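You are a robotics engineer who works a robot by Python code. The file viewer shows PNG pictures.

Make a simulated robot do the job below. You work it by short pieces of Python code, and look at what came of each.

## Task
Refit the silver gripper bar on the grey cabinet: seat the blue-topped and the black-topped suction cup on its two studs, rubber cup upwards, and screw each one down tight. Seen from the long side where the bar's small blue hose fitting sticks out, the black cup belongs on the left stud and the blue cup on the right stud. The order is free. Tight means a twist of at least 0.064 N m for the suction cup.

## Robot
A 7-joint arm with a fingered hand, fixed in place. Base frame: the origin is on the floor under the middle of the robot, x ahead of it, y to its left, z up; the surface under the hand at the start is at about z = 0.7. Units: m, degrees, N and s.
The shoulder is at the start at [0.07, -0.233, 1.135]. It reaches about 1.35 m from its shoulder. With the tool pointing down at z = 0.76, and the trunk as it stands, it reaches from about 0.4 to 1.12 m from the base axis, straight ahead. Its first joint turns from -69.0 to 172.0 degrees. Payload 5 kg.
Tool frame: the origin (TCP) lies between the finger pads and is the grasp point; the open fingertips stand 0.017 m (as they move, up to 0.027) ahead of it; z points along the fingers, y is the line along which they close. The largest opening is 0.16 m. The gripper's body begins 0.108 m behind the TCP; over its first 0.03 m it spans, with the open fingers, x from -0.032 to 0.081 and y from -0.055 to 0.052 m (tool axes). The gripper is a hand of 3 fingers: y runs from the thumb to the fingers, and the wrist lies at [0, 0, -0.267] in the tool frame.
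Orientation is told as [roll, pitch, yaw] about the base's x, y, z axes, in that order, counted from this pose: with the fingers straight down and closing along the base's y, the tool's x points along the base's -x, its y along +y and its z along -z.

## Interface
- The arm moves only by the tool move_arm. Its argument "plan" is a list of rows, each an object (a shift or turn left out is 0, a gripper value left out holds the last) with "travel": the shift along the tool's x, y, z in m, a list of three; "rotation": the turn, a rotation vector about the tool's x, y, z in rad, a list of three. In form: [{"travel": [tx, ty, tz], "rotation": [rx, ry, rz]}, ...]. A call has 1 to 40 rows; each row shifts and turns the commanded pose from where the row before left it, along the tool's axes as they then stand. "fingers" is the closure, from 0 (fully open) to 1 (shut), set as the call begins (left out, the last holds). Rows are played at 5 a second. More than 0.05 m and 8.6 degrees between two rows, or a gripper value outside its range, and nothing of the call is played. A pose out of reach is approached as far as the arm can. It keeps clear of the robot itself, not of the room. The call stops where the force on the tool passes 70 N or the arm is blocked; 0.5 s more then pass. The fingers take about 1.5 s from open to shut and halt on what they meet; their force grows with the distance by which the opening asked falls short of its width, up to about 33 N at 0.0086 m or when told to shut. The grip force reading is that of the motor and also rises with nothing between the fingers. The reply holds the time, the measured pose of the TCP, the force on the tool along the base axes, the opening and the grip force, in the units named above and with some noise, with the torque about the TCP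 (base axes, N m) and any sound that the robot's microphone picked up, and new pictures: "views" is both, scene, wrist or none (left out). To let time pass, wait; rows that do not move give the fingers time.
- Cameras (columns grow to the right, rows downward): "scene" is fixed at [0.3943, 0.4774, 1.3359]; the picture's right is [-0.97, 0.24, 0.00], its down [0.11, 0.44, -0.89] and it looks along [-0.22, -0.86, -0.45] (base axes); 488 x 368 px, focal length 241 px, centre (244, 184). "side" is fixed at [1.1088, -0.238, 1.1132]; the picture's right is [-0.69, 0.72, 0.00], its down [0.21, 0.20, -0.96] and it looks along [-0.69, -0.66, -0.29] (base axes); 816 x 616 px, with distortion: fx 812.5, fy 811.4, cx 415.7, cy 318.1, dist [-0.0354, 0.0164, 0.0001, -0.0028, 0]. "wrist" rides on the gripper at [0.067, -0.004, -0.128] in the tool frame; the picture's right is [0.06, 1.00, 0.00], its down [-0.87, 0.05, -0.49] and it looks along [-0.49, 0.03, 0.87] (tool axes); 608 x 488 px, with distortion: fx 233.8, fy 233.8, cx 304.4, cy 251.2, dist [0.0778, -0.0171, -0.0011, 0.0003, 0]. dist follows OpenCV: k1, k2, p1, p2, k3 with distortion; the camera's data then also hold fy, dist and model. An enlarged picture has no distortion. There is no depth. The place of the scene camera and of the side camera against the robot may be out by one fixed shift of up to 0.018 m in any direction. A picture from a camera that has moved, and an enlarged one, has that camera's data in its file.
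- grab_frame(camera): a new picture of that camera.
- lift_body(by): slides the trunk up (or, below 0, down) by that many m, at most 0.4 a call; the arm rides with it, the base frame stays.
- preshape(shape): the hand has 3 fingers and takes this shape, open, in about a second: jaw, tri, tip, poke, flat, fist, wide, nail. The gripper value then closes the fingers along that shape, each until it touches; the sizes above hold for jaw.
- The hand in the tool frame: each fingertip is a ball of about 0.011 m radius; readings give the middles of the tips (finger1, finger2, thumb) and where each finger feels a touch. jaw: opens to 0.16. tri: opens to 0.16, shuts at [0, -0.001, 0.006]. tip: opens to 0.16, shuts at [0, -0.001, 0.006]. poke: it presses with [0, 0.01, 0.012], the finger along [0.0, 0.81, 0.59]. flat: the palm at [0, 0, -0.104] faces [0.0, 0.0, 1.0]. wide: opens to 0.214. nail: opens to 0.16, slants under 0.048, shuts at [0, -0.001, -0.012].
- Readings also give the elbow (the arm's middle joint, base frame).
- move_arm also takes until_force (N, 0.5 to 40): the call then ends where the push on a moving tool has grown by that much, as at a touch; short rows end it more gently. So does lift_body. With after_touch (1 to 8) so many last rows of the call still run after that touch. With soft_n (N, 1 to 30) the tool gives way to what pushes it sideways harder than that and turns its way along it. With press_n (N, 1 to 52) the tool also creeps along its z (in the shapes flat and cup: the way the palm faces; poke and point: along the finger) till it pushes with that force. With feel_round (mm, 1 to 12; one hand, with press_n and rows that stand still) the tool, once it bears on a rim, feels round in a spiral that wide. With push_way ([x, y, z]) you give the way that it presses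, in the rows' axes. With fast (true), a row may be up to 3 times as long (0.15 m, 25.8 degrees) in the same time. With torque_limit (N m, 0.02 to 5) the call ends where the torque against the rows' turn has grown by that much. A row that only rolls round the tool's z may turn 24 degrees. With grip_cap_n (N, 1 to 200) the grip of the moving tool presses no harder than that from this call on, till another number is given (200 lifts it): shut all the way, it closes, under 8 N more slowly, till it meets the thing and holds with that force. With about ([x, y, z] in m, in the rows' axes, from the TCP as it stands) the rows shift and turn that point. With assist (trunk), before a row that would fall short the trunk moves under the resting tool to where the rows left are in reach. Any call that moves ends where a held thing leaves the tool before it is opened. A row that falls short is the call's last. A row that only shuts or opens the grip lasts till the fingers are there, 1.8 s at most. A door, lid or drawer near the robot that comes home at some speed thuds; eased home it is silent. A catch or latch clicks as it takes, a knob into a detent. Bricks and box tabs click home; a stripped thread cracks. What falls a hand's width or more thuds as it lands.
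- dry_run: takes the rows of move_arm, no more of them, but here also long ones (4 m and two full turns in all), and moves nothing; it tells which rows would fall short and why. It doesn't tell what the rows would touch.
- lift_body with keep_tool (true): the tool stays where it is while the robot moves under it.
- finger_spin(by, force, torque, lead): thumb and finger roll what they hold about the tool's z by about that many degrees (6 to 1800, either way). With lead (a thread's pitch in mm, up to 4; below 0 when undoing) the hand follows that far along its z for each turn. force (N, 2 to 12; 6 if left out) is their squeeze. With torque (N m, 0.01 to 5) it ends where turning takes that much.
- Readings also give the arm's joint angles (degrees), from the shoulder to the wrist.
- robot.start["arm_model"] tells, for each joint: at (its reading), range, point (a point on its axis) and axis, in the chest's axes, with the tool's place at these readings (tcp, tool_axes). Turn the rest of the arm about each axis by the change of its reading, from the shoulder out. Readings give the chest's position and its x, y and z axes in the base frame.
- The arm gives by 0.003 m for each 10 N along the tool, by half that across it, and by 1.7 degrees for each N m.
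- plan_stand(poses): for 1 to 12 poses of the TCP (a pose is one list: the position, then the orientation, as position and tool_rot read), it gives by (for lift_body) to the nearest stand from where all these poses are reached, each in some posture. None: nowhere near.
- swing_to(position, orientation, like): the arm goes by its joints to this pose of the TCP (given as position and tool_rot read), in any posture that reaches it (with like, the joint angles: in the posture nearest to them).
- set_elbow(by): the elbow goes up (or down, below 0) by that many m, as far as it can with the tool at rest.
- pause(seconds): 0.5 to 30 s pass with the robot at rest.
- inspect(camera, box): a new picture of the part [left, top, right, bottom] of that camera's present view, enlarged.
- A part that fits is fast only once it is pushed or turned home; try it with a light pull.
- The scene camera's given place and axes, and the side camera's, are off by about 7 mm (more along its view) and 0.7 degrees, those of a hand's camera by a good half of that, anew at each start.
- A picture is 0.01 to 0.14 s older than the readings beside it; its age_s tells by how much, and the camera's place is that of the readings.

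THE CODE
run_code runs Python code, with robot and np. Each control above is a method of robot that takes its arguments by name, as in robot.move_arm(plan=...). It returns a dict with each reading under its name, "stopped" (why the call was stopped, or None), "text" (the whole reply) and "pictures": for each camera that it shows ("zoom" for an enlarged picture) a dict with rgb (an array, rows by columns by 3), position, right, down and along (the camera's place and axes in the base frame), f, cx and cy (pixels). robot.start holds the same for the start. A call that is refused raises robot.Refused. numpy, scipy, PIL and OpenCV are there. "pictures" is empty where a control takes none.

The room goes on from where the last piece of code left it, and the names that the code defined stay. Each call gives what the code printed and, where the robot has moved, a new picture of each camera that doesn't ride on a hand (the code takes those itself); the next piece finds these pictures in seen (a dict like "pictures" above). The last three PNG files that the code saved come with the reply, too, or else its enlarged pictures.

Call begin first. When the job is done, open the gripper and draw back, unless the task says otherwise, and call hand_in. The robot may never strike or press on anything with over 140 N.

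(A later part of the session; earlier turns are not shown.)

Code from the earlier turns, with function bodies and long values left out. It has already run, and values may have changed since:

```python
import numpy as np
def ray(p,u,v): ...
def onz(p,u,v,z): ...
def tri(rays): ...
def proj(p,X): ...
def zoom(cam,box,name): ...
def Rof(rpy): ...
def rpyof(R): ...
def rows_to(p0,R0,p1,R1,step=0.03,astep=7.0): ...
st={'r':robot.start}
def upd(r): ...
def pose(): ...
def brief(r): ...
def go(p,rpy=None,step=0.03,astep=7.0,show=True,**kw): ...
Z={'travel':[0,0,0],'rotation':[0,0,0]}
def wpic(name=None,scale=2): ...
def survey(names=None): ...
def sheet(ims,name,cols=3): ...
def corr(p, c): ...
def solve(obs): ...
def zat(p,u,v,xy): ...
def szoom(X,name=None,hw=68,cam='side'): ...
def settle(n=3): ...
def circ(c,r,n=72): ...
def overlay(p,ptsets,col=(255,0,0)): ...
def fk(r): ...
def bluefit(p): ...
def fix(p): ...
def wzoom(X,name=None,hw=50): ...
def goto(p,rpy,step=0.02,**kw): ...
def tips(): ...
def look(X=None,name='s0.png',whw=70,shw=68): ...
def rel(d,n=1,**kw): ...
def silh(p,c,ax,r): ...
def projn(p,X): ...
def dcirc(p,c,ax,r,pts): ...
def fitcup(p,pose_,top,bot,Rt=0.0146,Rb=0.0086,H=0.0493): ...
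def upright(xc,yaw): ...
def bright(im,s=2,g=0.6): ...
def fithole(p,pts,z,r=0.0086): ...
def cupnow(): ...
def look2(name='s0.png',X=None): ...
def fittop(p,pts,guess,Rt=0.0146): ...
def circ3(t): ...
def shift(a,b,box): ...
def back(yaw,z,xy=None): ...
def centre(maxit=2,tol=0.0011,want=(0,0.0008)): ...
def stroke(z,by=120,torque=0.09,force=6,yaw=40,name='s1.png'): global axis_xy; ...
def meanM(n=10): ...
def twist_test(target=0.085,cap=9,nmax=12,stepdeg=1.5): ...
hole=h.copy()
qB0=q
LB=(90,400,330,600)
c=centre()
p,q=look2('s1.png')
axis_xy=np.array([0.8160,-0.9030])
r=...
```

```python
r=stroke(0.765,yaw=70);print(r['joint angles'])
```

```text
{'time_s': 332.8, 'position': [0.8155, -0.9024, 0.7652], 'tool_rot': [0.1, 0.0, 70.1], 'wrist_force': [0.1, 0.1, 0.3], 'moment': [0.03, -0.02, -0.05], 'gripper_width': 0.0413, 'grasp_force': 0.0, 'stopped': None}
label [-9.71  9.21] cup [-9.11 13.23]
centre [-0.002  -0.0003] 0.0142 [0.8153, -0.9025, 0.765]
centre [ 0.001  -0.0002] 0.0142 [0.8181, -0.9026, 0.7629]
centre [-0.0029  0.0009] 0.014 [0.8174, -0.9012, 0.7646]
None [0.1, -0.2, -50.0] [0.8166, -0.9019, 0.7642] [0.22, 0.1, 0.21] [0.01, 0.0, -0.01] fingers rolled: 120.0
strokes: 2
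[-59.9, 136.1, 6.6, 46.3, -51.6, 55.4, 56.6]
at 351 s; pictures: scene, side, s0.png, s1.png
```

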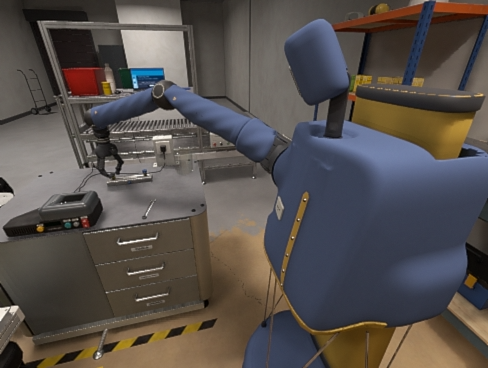

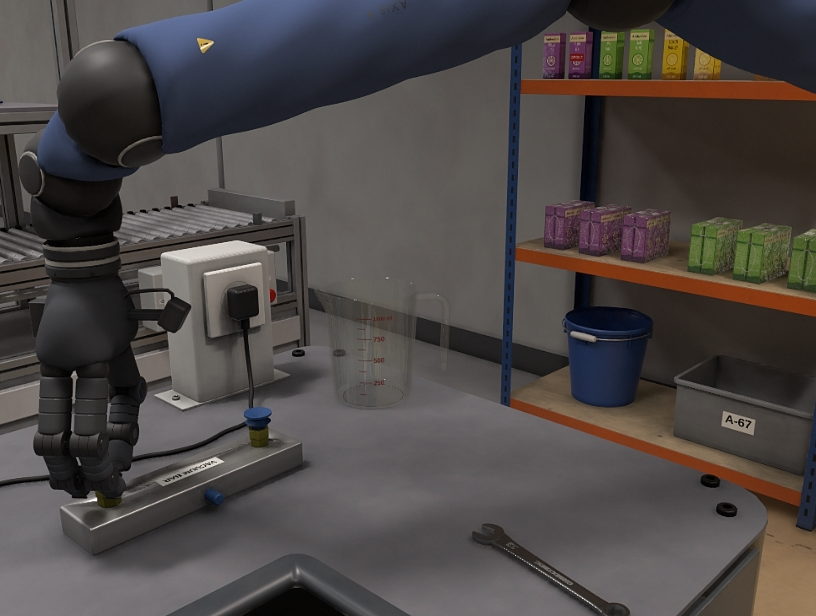

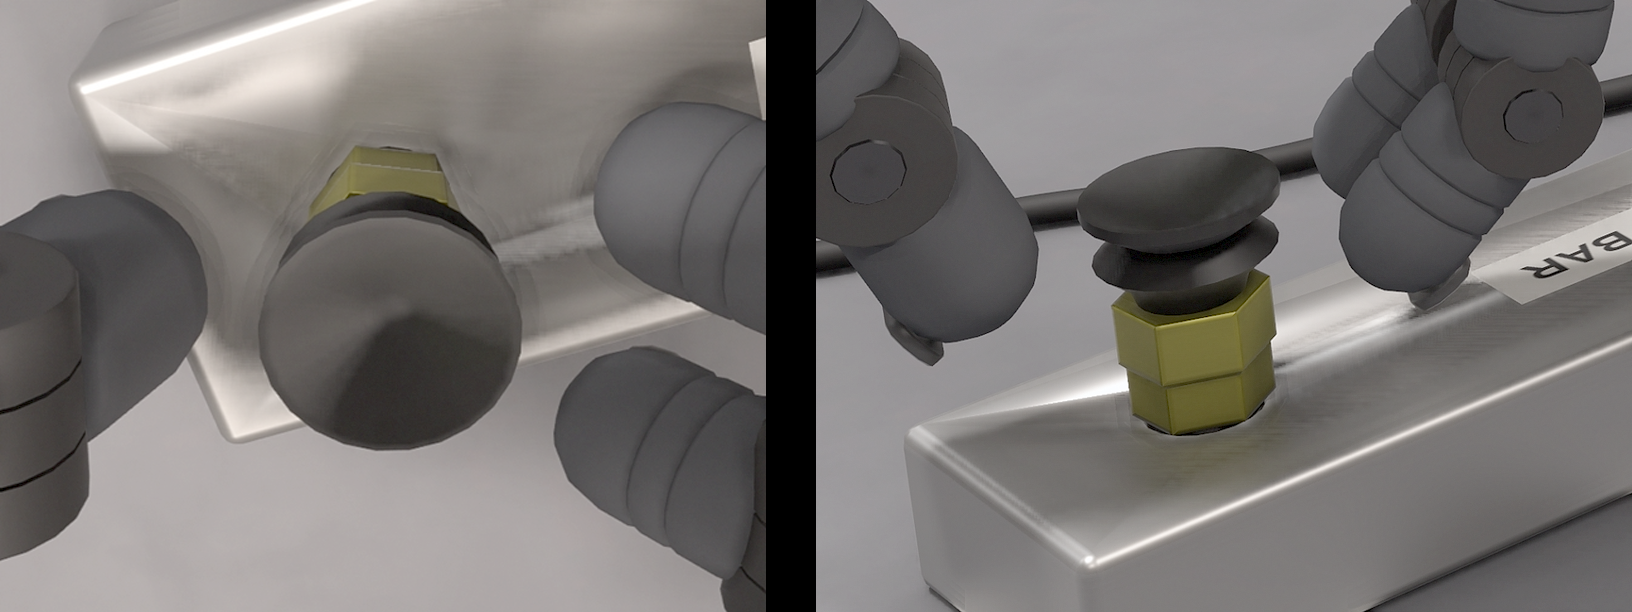

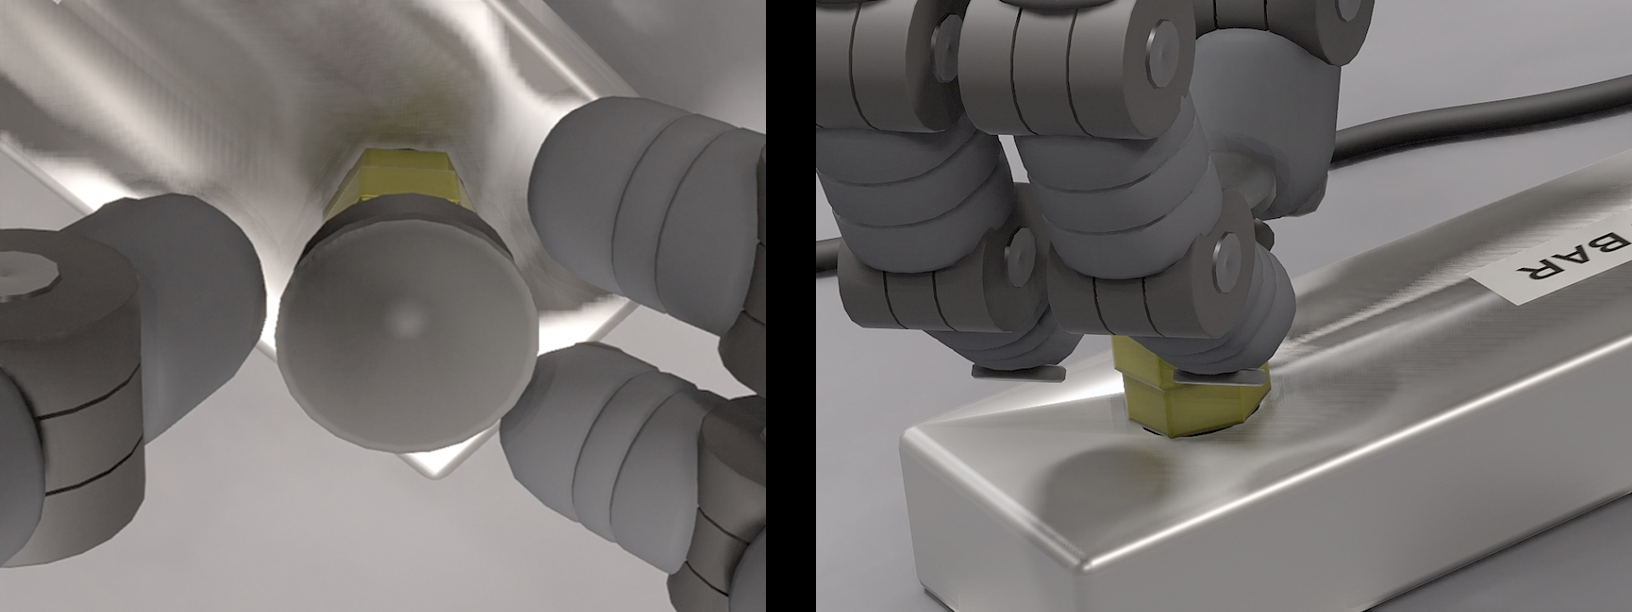

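```python
axis_xy=np.array([0.8178,-0.9020])
back(60,0.7648,axis_xy-(Rof([0,0,60])@[0,0.001,0])[:2])
p,q=look2('s0.png');qT0=q
M0,F0=meanM(12);print('free',M0.round(3),F0.round(2))
c=centre(maxit=2,tol=0.0013,want=(0,0.001))
r=upd(robot.move_arm(plan=[Z]*5,fingers=1.0,grip_cap_n=8));brief(r)
for k in range(9):
    r=upd(robot.move_arm(plan=[{'travel':[0,0,0],'rotation':[0,0,np.radians(1.25)]}]*8,torque_limit=0.09))
    s=r['stopped'];M,F=meanM(4)
    print(k,st['r']['tool_rot'],'Mz',(M-M0).round(3),F.round(1),s, [l for l in r['text'].split('\n') if 'sound' in l or 'heard' in l])
    if s or (M-M0)[2]>0.045: break
p,q=look2('s1.png');print('bar',shift(qT0,q,LB))
```

```text
{'time_s': 356.4, 'position': [0.8164, -0.903, 0.7643], 'tool_rot': [0.1, -0.2, 60.1], 'wrist_force': [0.2, 1.1, 0.6], 'moment': [-0.01, 0.03, -0.01], 'gripper_width': 0.0404, 'grasp_force': 0.0, 'stopped': None}
free [ 0.007 -0.008 -0.002] [-0.13 -0.04 -0.  ]
centre [-0.0007  0.0004] 0.0138 [0.8162, -0.9029, 0.7644]
{'time_s': 366.0, 'position': [0.8162, -0.9029, 0.7641], 'tool_rot': [0.1, 0.0, 59.9], 'wrist_force': [-0.3, 0.9, -0.7], 'moment': [0.01, 0.02, 0.0], 'gripper_width': 0.0171, 'grasp_force': 7.7, 'stopped': None}
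0 [0.1, -0.3, 50.0] Mz [ 0.026  0.046 -0.   ] [-2.2 -0.6  0.9] None []
1 [0.2, 0.2, 40.0] Mz [0.048 0.011 0.025] [-1.1  1.   0.7] None []
2 [0.4, 0.0, 29.9] Mz [0.016 0.001 0.015] [-1.  -0.2  0.1] None []
3 [0.3, -0.3, 20.1] Mz [0.013 0.036 0.02 ] [-0.7  0.5 -0.2] None []
4 [0.3, 0.1, 10.4] Mz [-0.007  0.013  0.062] [-0.6  0.2 -0.1] None []
bar [-12.32   1.57]
at 386 s; pictures: scene, side, s0.png, s1.png
```

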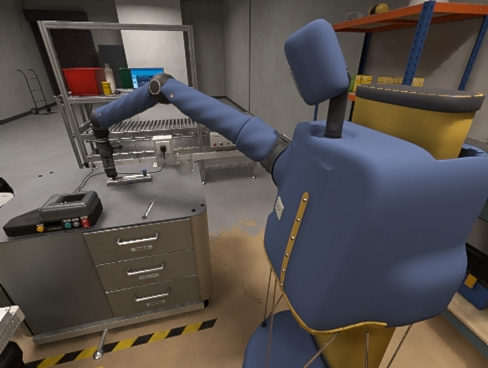

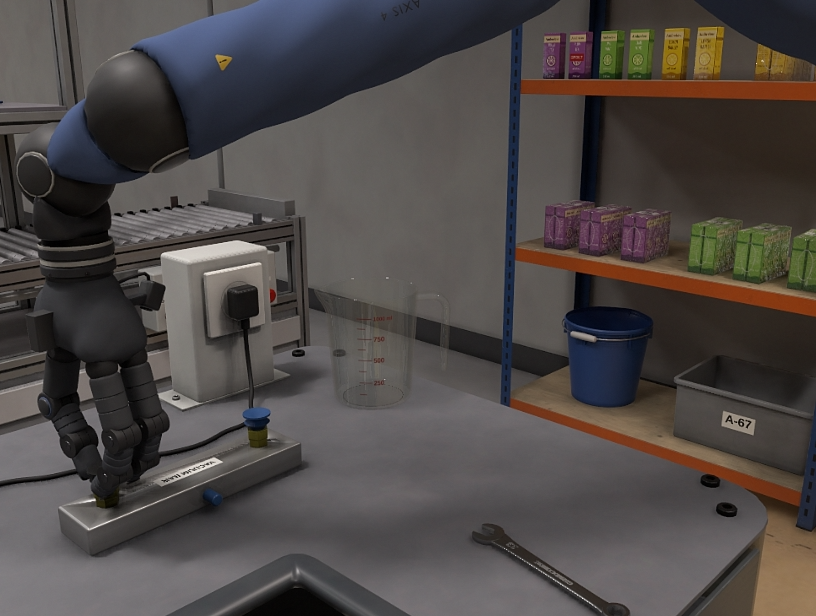

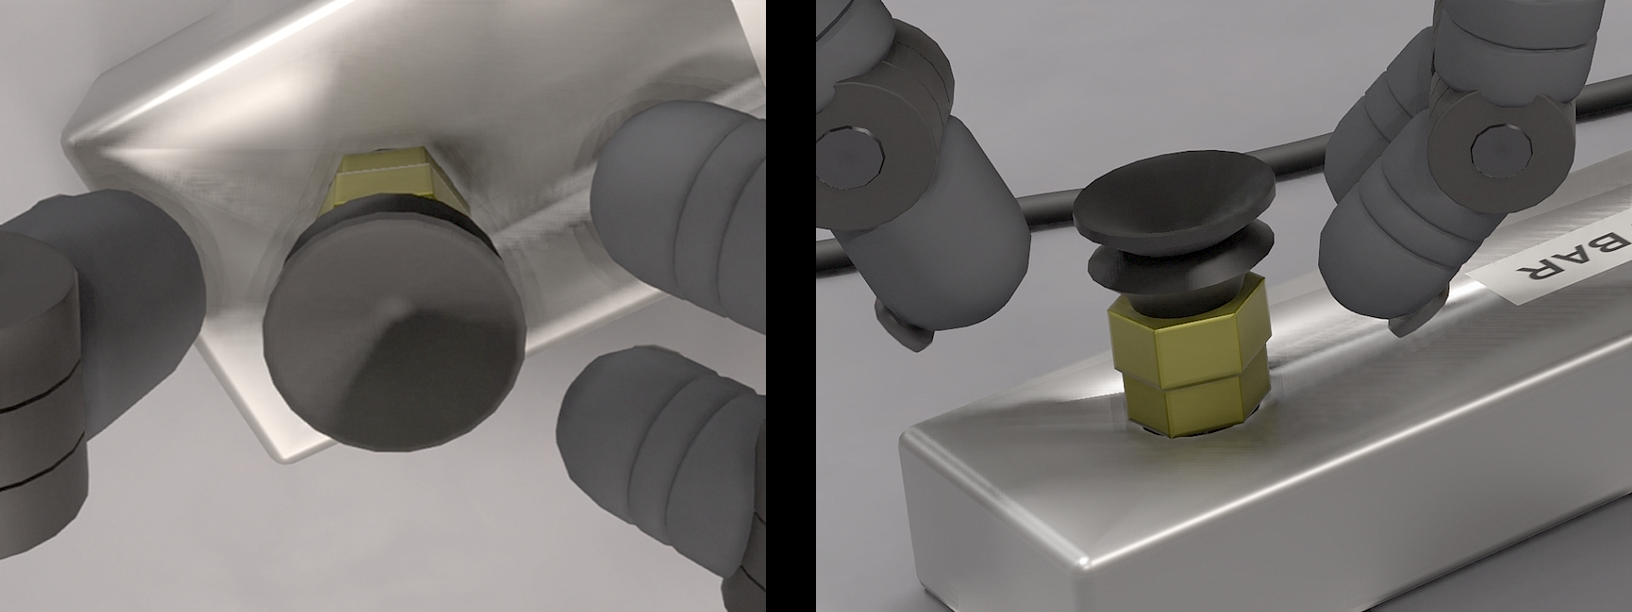

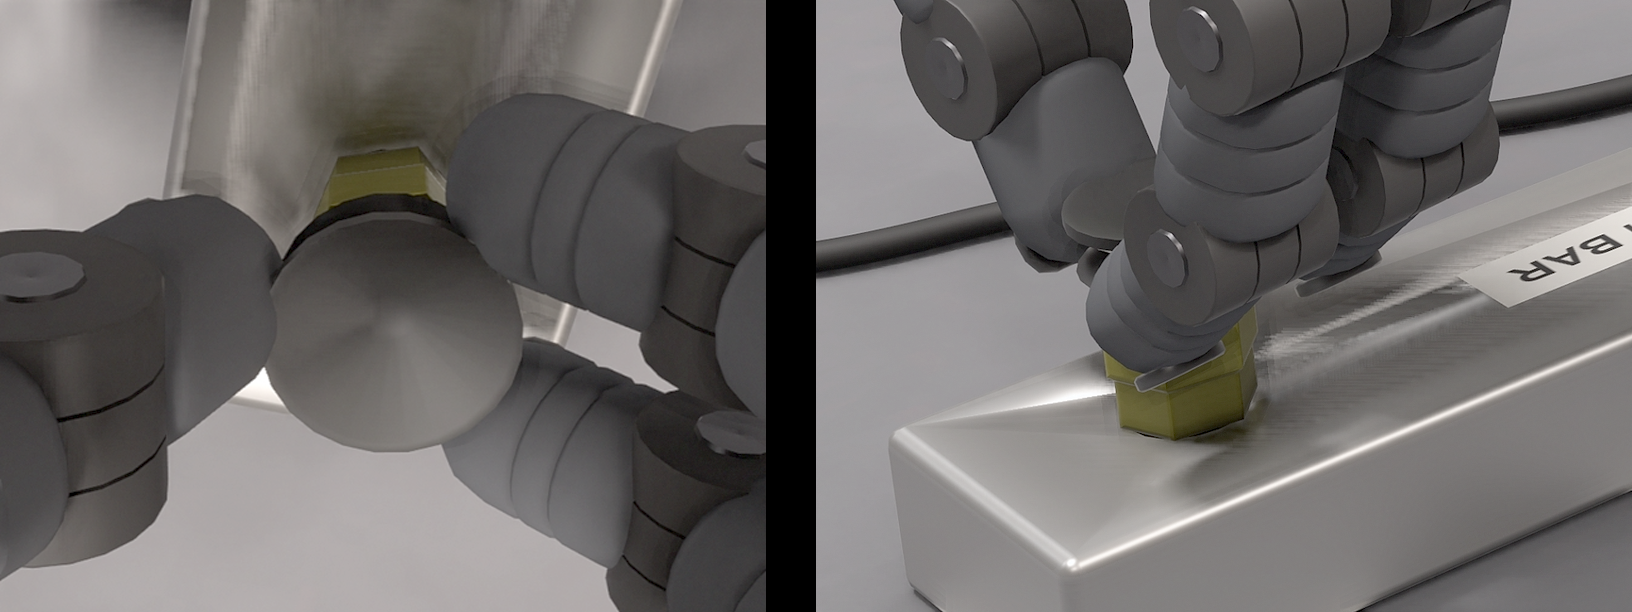

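```python
o=twist_test(target=0.10,cap=9,nmax=14)
p,q=look2('s1.png');print('bar',shift(qT0,q,LB))
```

```text
grip 8.9 [[0.0084, 0.0114, 0.0055], [-0.0107, 0.01, 0.0069], [-0.0017, -0.0146, 0.005]]
0 yaw 10.4 Mz 0.071 raw [-0.029 -0.012  0.069] F [-0.6  0.1 -0.1] grip 8.9 c [-0.0015 -0.    ]
1 yaw 8.8 Mz 0.064 raw [0.011 0.005 0.061] F [-1.  -0.4  0.2] grip 8.6 c [-0.0012  0.0004]
2 yaw 7.3 Mz 0.079 raw [-0.012  0.008  0.076] F [-1.1 -0.5  0. ] grip 8.7 c [-0.001   0.0002]
3 yaw 5.7 Mz 0.095 raw [ 0.01  -0.     0.091] F [ 0.5 -0.9 -0. ] grip 9.6 c [-0.0014 -0.0003]
4 yaw 4.2 Mz 0.099 raw [ 0.032 -0.011  0.094] F [ 2.1 -1.  -0.1] grip 8.7 c [-0.0015  0.0003]
5 yaw 2.6 Mz 0.109 raw [0.022 0.004 0.105] F [ 1.1 -1.1  0.1] grip 8.6 c [-0.0006  0.0007]
bar [-12.35   1.39]
at 415 s; pictures: scene, side, s1.png
```

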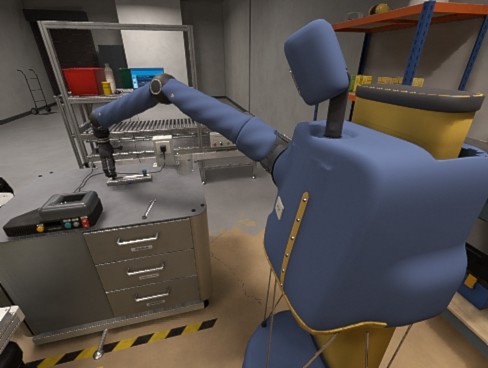

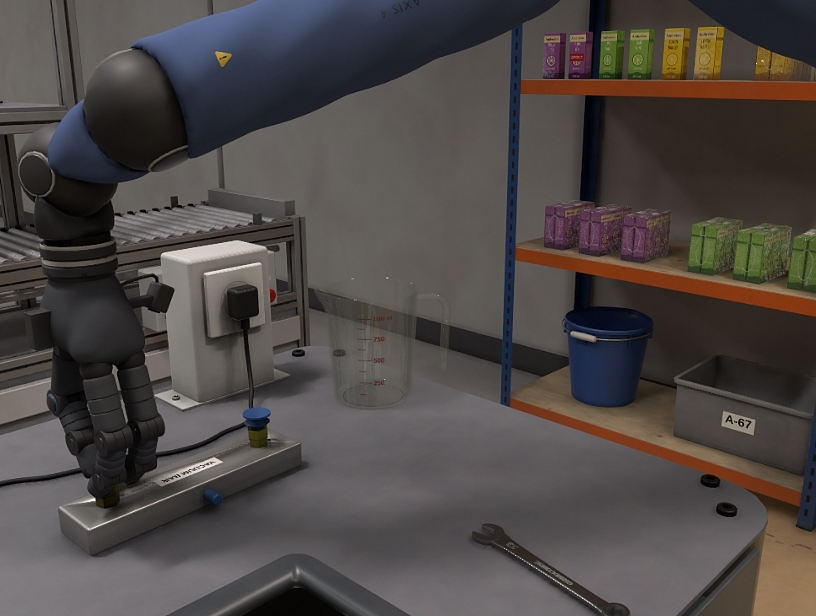

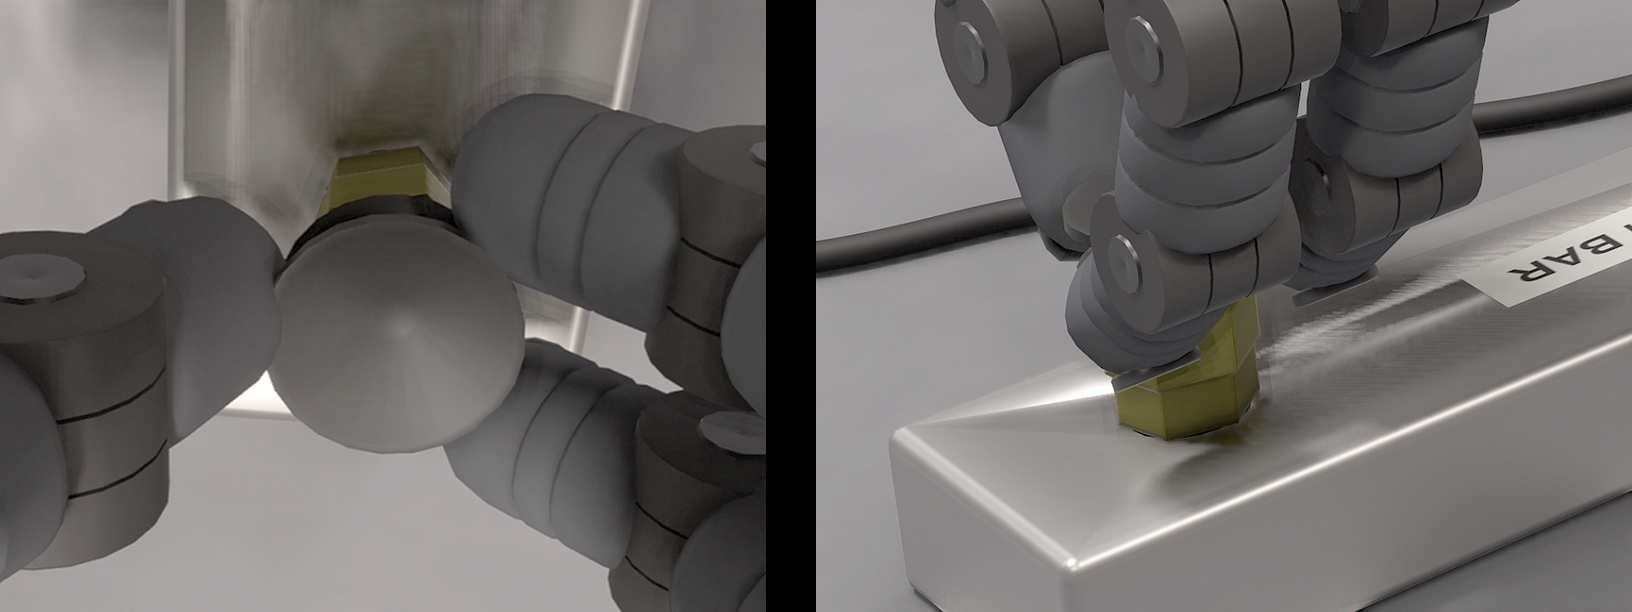

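```python
r=upd(robot.move_arm(plan=[Z]*3,fingers=1.0,grip_cap_n=3));brief(r)
r=upd(robot.move_arm(plan=[Z]*4,fingers=0.68));brief(r)
r=rel([0,0,0.08],6);brief(r)
r=goto(np.array([0.70,-0.78,0.90]),[0,0,0],step=0.02)
r=goto(np.array([0.56,-0.66,0.96]),[0,0,0],step=0.025,fingers=0.0);print(r['text'])
qa=szoom(np.array([0.820,-0.905,0.75]),hw=68);qb=szoom(np.array([0.650,-0.907,0.75]),hw=68)
sheet([bright(qa['rgb'],1),bright(qb['rgb'],1)],'s0.png',2)
zc=zoom('scene',[80,150,210,230],'z1.png')
W=wpic('w1.png')
```

```text
{'time_s': 416.2, 'position': [0.8191, -0.9024, 0.763], 'tool_rot': [0.3, -0.3, 2.6], 'wrist_force': [1.1, 0.8, 0.4], 'moment': [-0.01, -0.02, 0.01], 'gripper_width': 0.0177, 'grasp_force': 3.4, 'stopped': None}
{'time_s': 418.0, 'position': [0.8165, -0.9024, 0.7634], 'tool_rot': [0.3, -0.2, 2.5], 'wrist_force': [0.4, 0.2, -0.1], 'moment': [-0.01, 0.0, 0.02], 'gripper_width': 0.0509, 'grasp_force': 0.1, 'stopped': None}
{'time_s': 419.8, 'position': [0.8174, -0.9033, 0.844], 'tool_rot': [0.4, -0.2, 2.5], 'wrist_force': [0.7, -0.9, -0.6], 'moment': [-0.01, -0.02, 0.02], 'gripper_width': 0.051, 'grasp_force': 0.2, 'stopped': None}
{'time_s': 422.7, 'position': [0.6995, -0.7793, 0.899], 'tool_rot': [-0.3, 0.3, 0.2], 'wrist_force': [0.2, -0.4, -0.3], 'moment': [0.01, 0.01, -0.01], 'gripper_width': 0.051, 'grasp_force': 0.0, 'stopped': None}
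{'time_s': 425.4, 'position': [0.5592, -0.6598, 0.9605], 'tool_rot': [0.0, -0.2, -0.5], 'wrist_force': [0.1, 0.0, 0.3], 'moment': [-0.04, 0.01, 0.02], 'gripper_width': 0.1588, 'grasp_force': 0.1, 'stopped': None}
time_s: 425.4
position: [0.5592, -0.6598, 0.9605]
tool_rot: [0.0, -0.2, -0.5]
wrist_force: [0.1, 0.0, 0.3]
mean force: [0.03, -0.35, -0.35]
moment: [-0.04, 0.01, 0.02]
gripper_width: 0.1588
grasp_force: 0.1
shape: tip
fingertips: [[0.0146, 0.0907, 0.0055], [-0.0146, 0.0897, 0.0064], [-0.0001, -0.0921, 0.0043]]
joint angles: [-2.2, 134.2, -6.3, 108.3, -64.8, 38.3, 26.1]
elbow: [0.1246, -0.637, 1.4208]
trunk travel left (down, up): [-0.425, 0.515]
chest position: [0.0023, -0.0058, 1.0353]
chest axes: [[1.0, -0.0001, -0.0024], [0.0001, 1.0, 0.0056], [0.0024, -0.0056, 1.0]]
at 425 s; pictures: scene, side, s0.png, z1.png, w1.png
```

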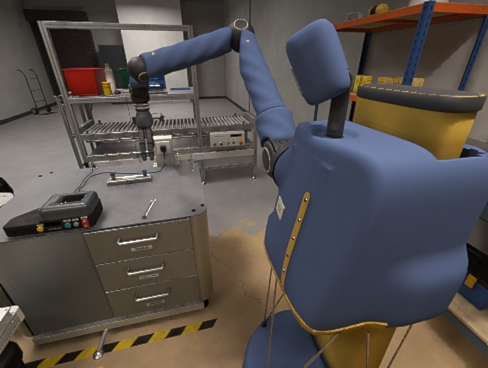

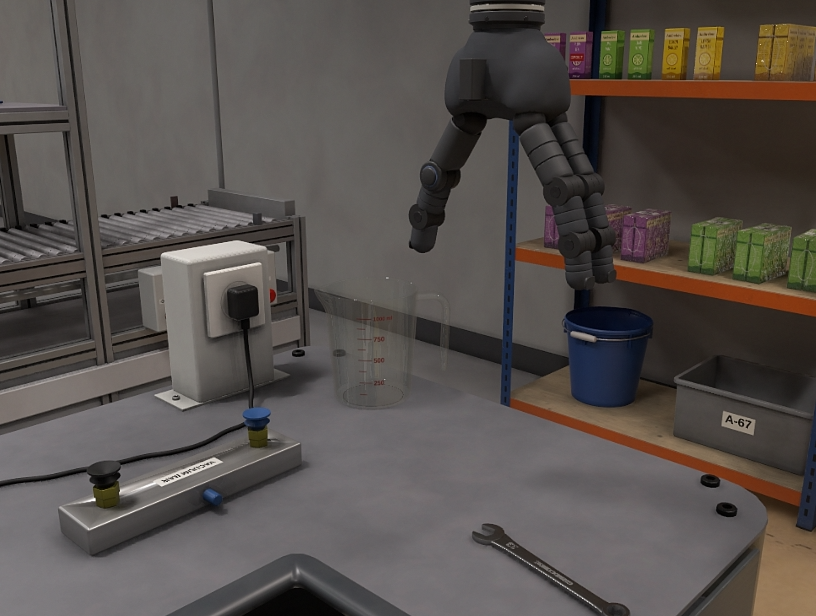

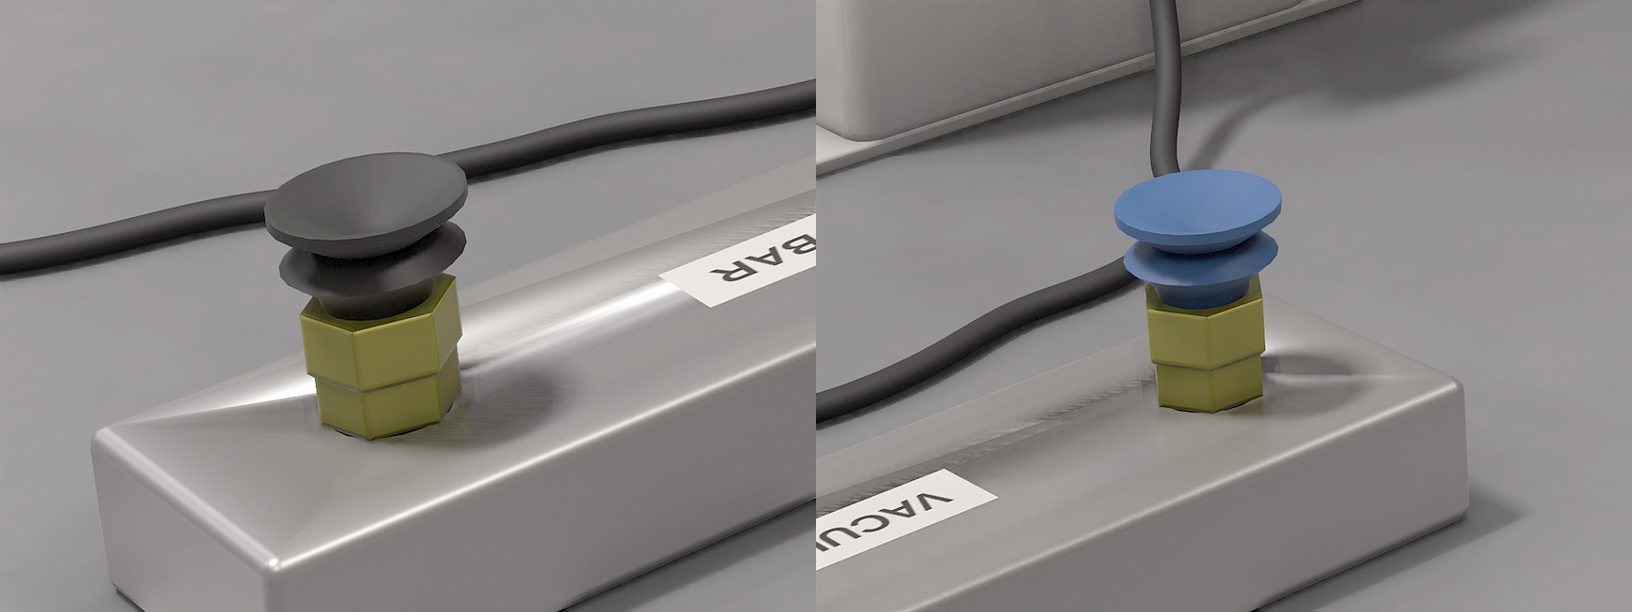

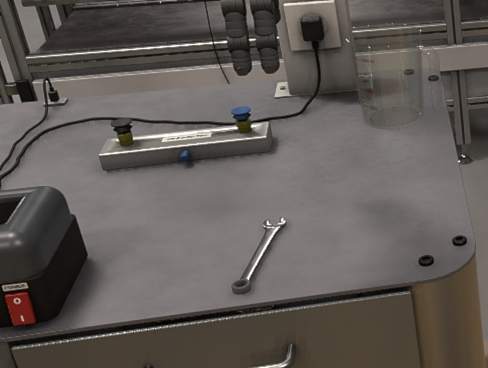

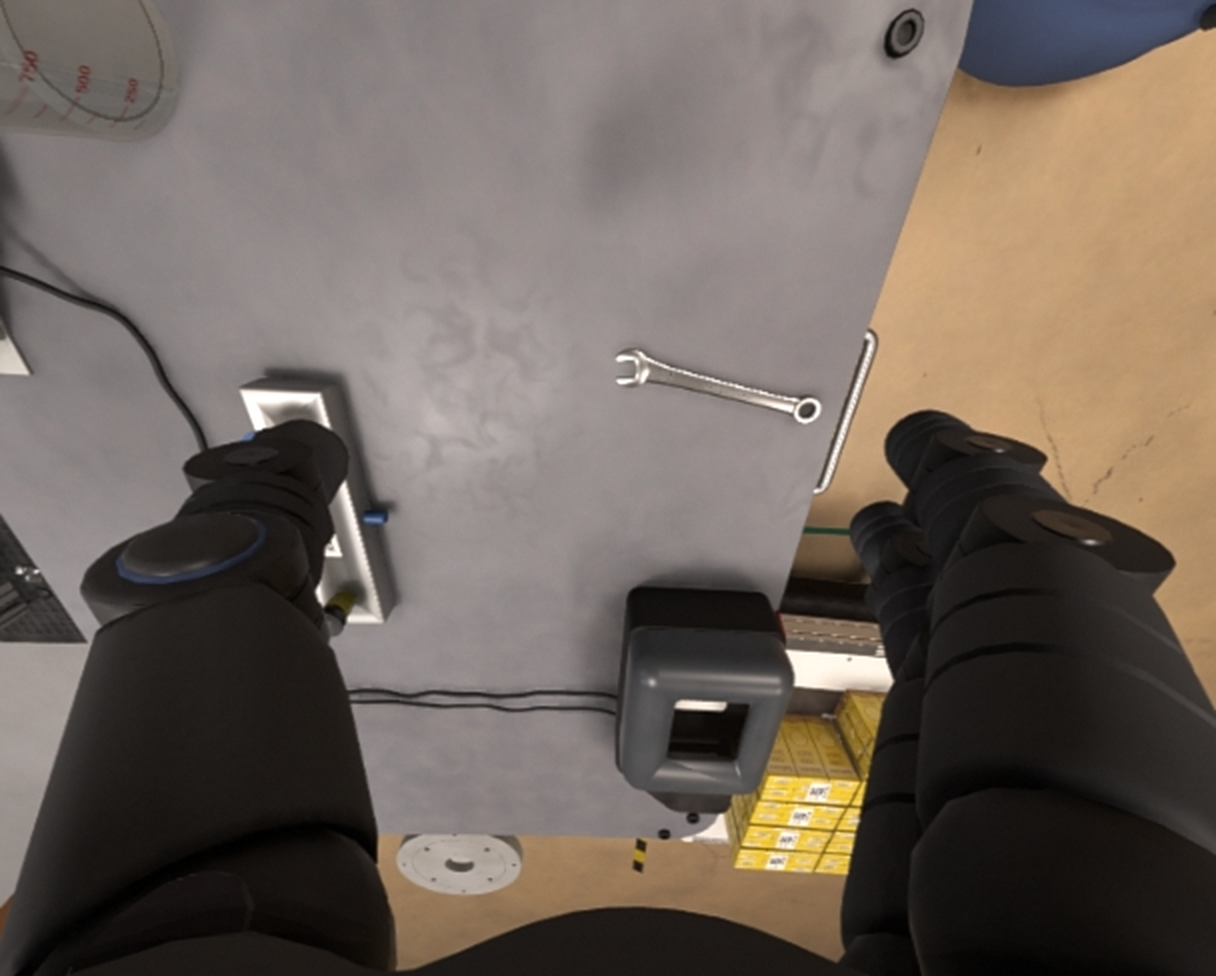

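```python
qN=szoom(hole+[0.002,-0.003,0.02],hw=68)
print(q['cx'],qN['cx'],q['cy'],qN['cy'],'bar',shift(q,qN,LB))
crop=lambda z:bright(z['rgb'][360:460,270:470],5,0.5)
sheet([crop(qT0),crop(q),crop(qN)],'s0.png',1)
```

```text
2201.2 2201.2 -695.0 -695.0 bar [ 0.04 -0.06]
at 425 s; pictures: s0.png
```

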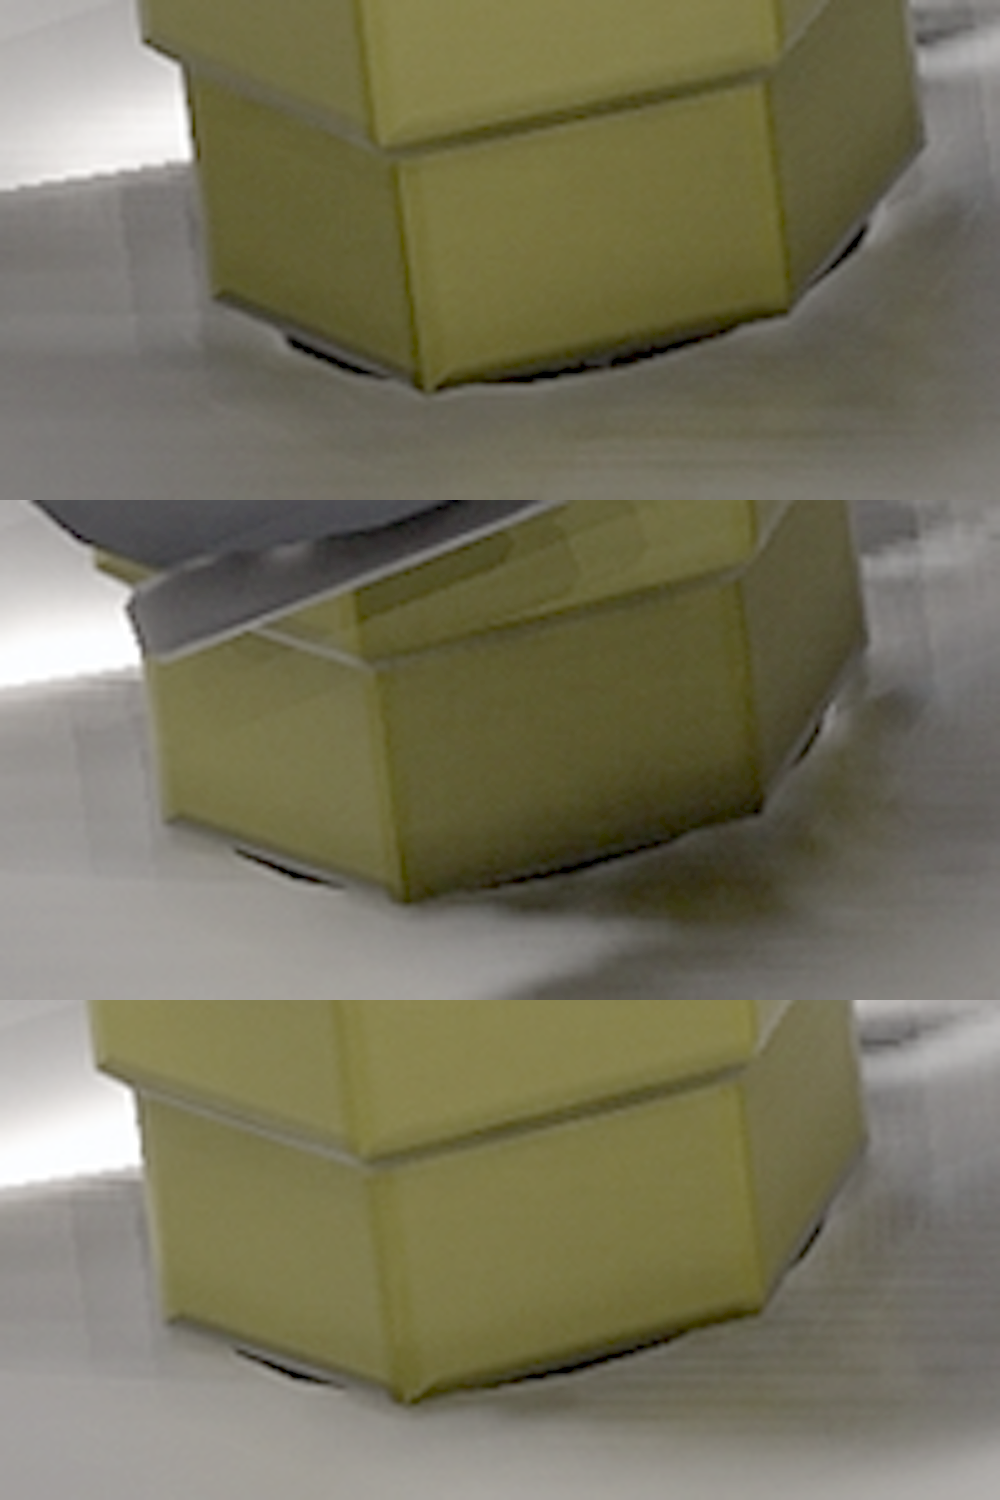

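Request:
hand_in()

```text
Handed in.
```

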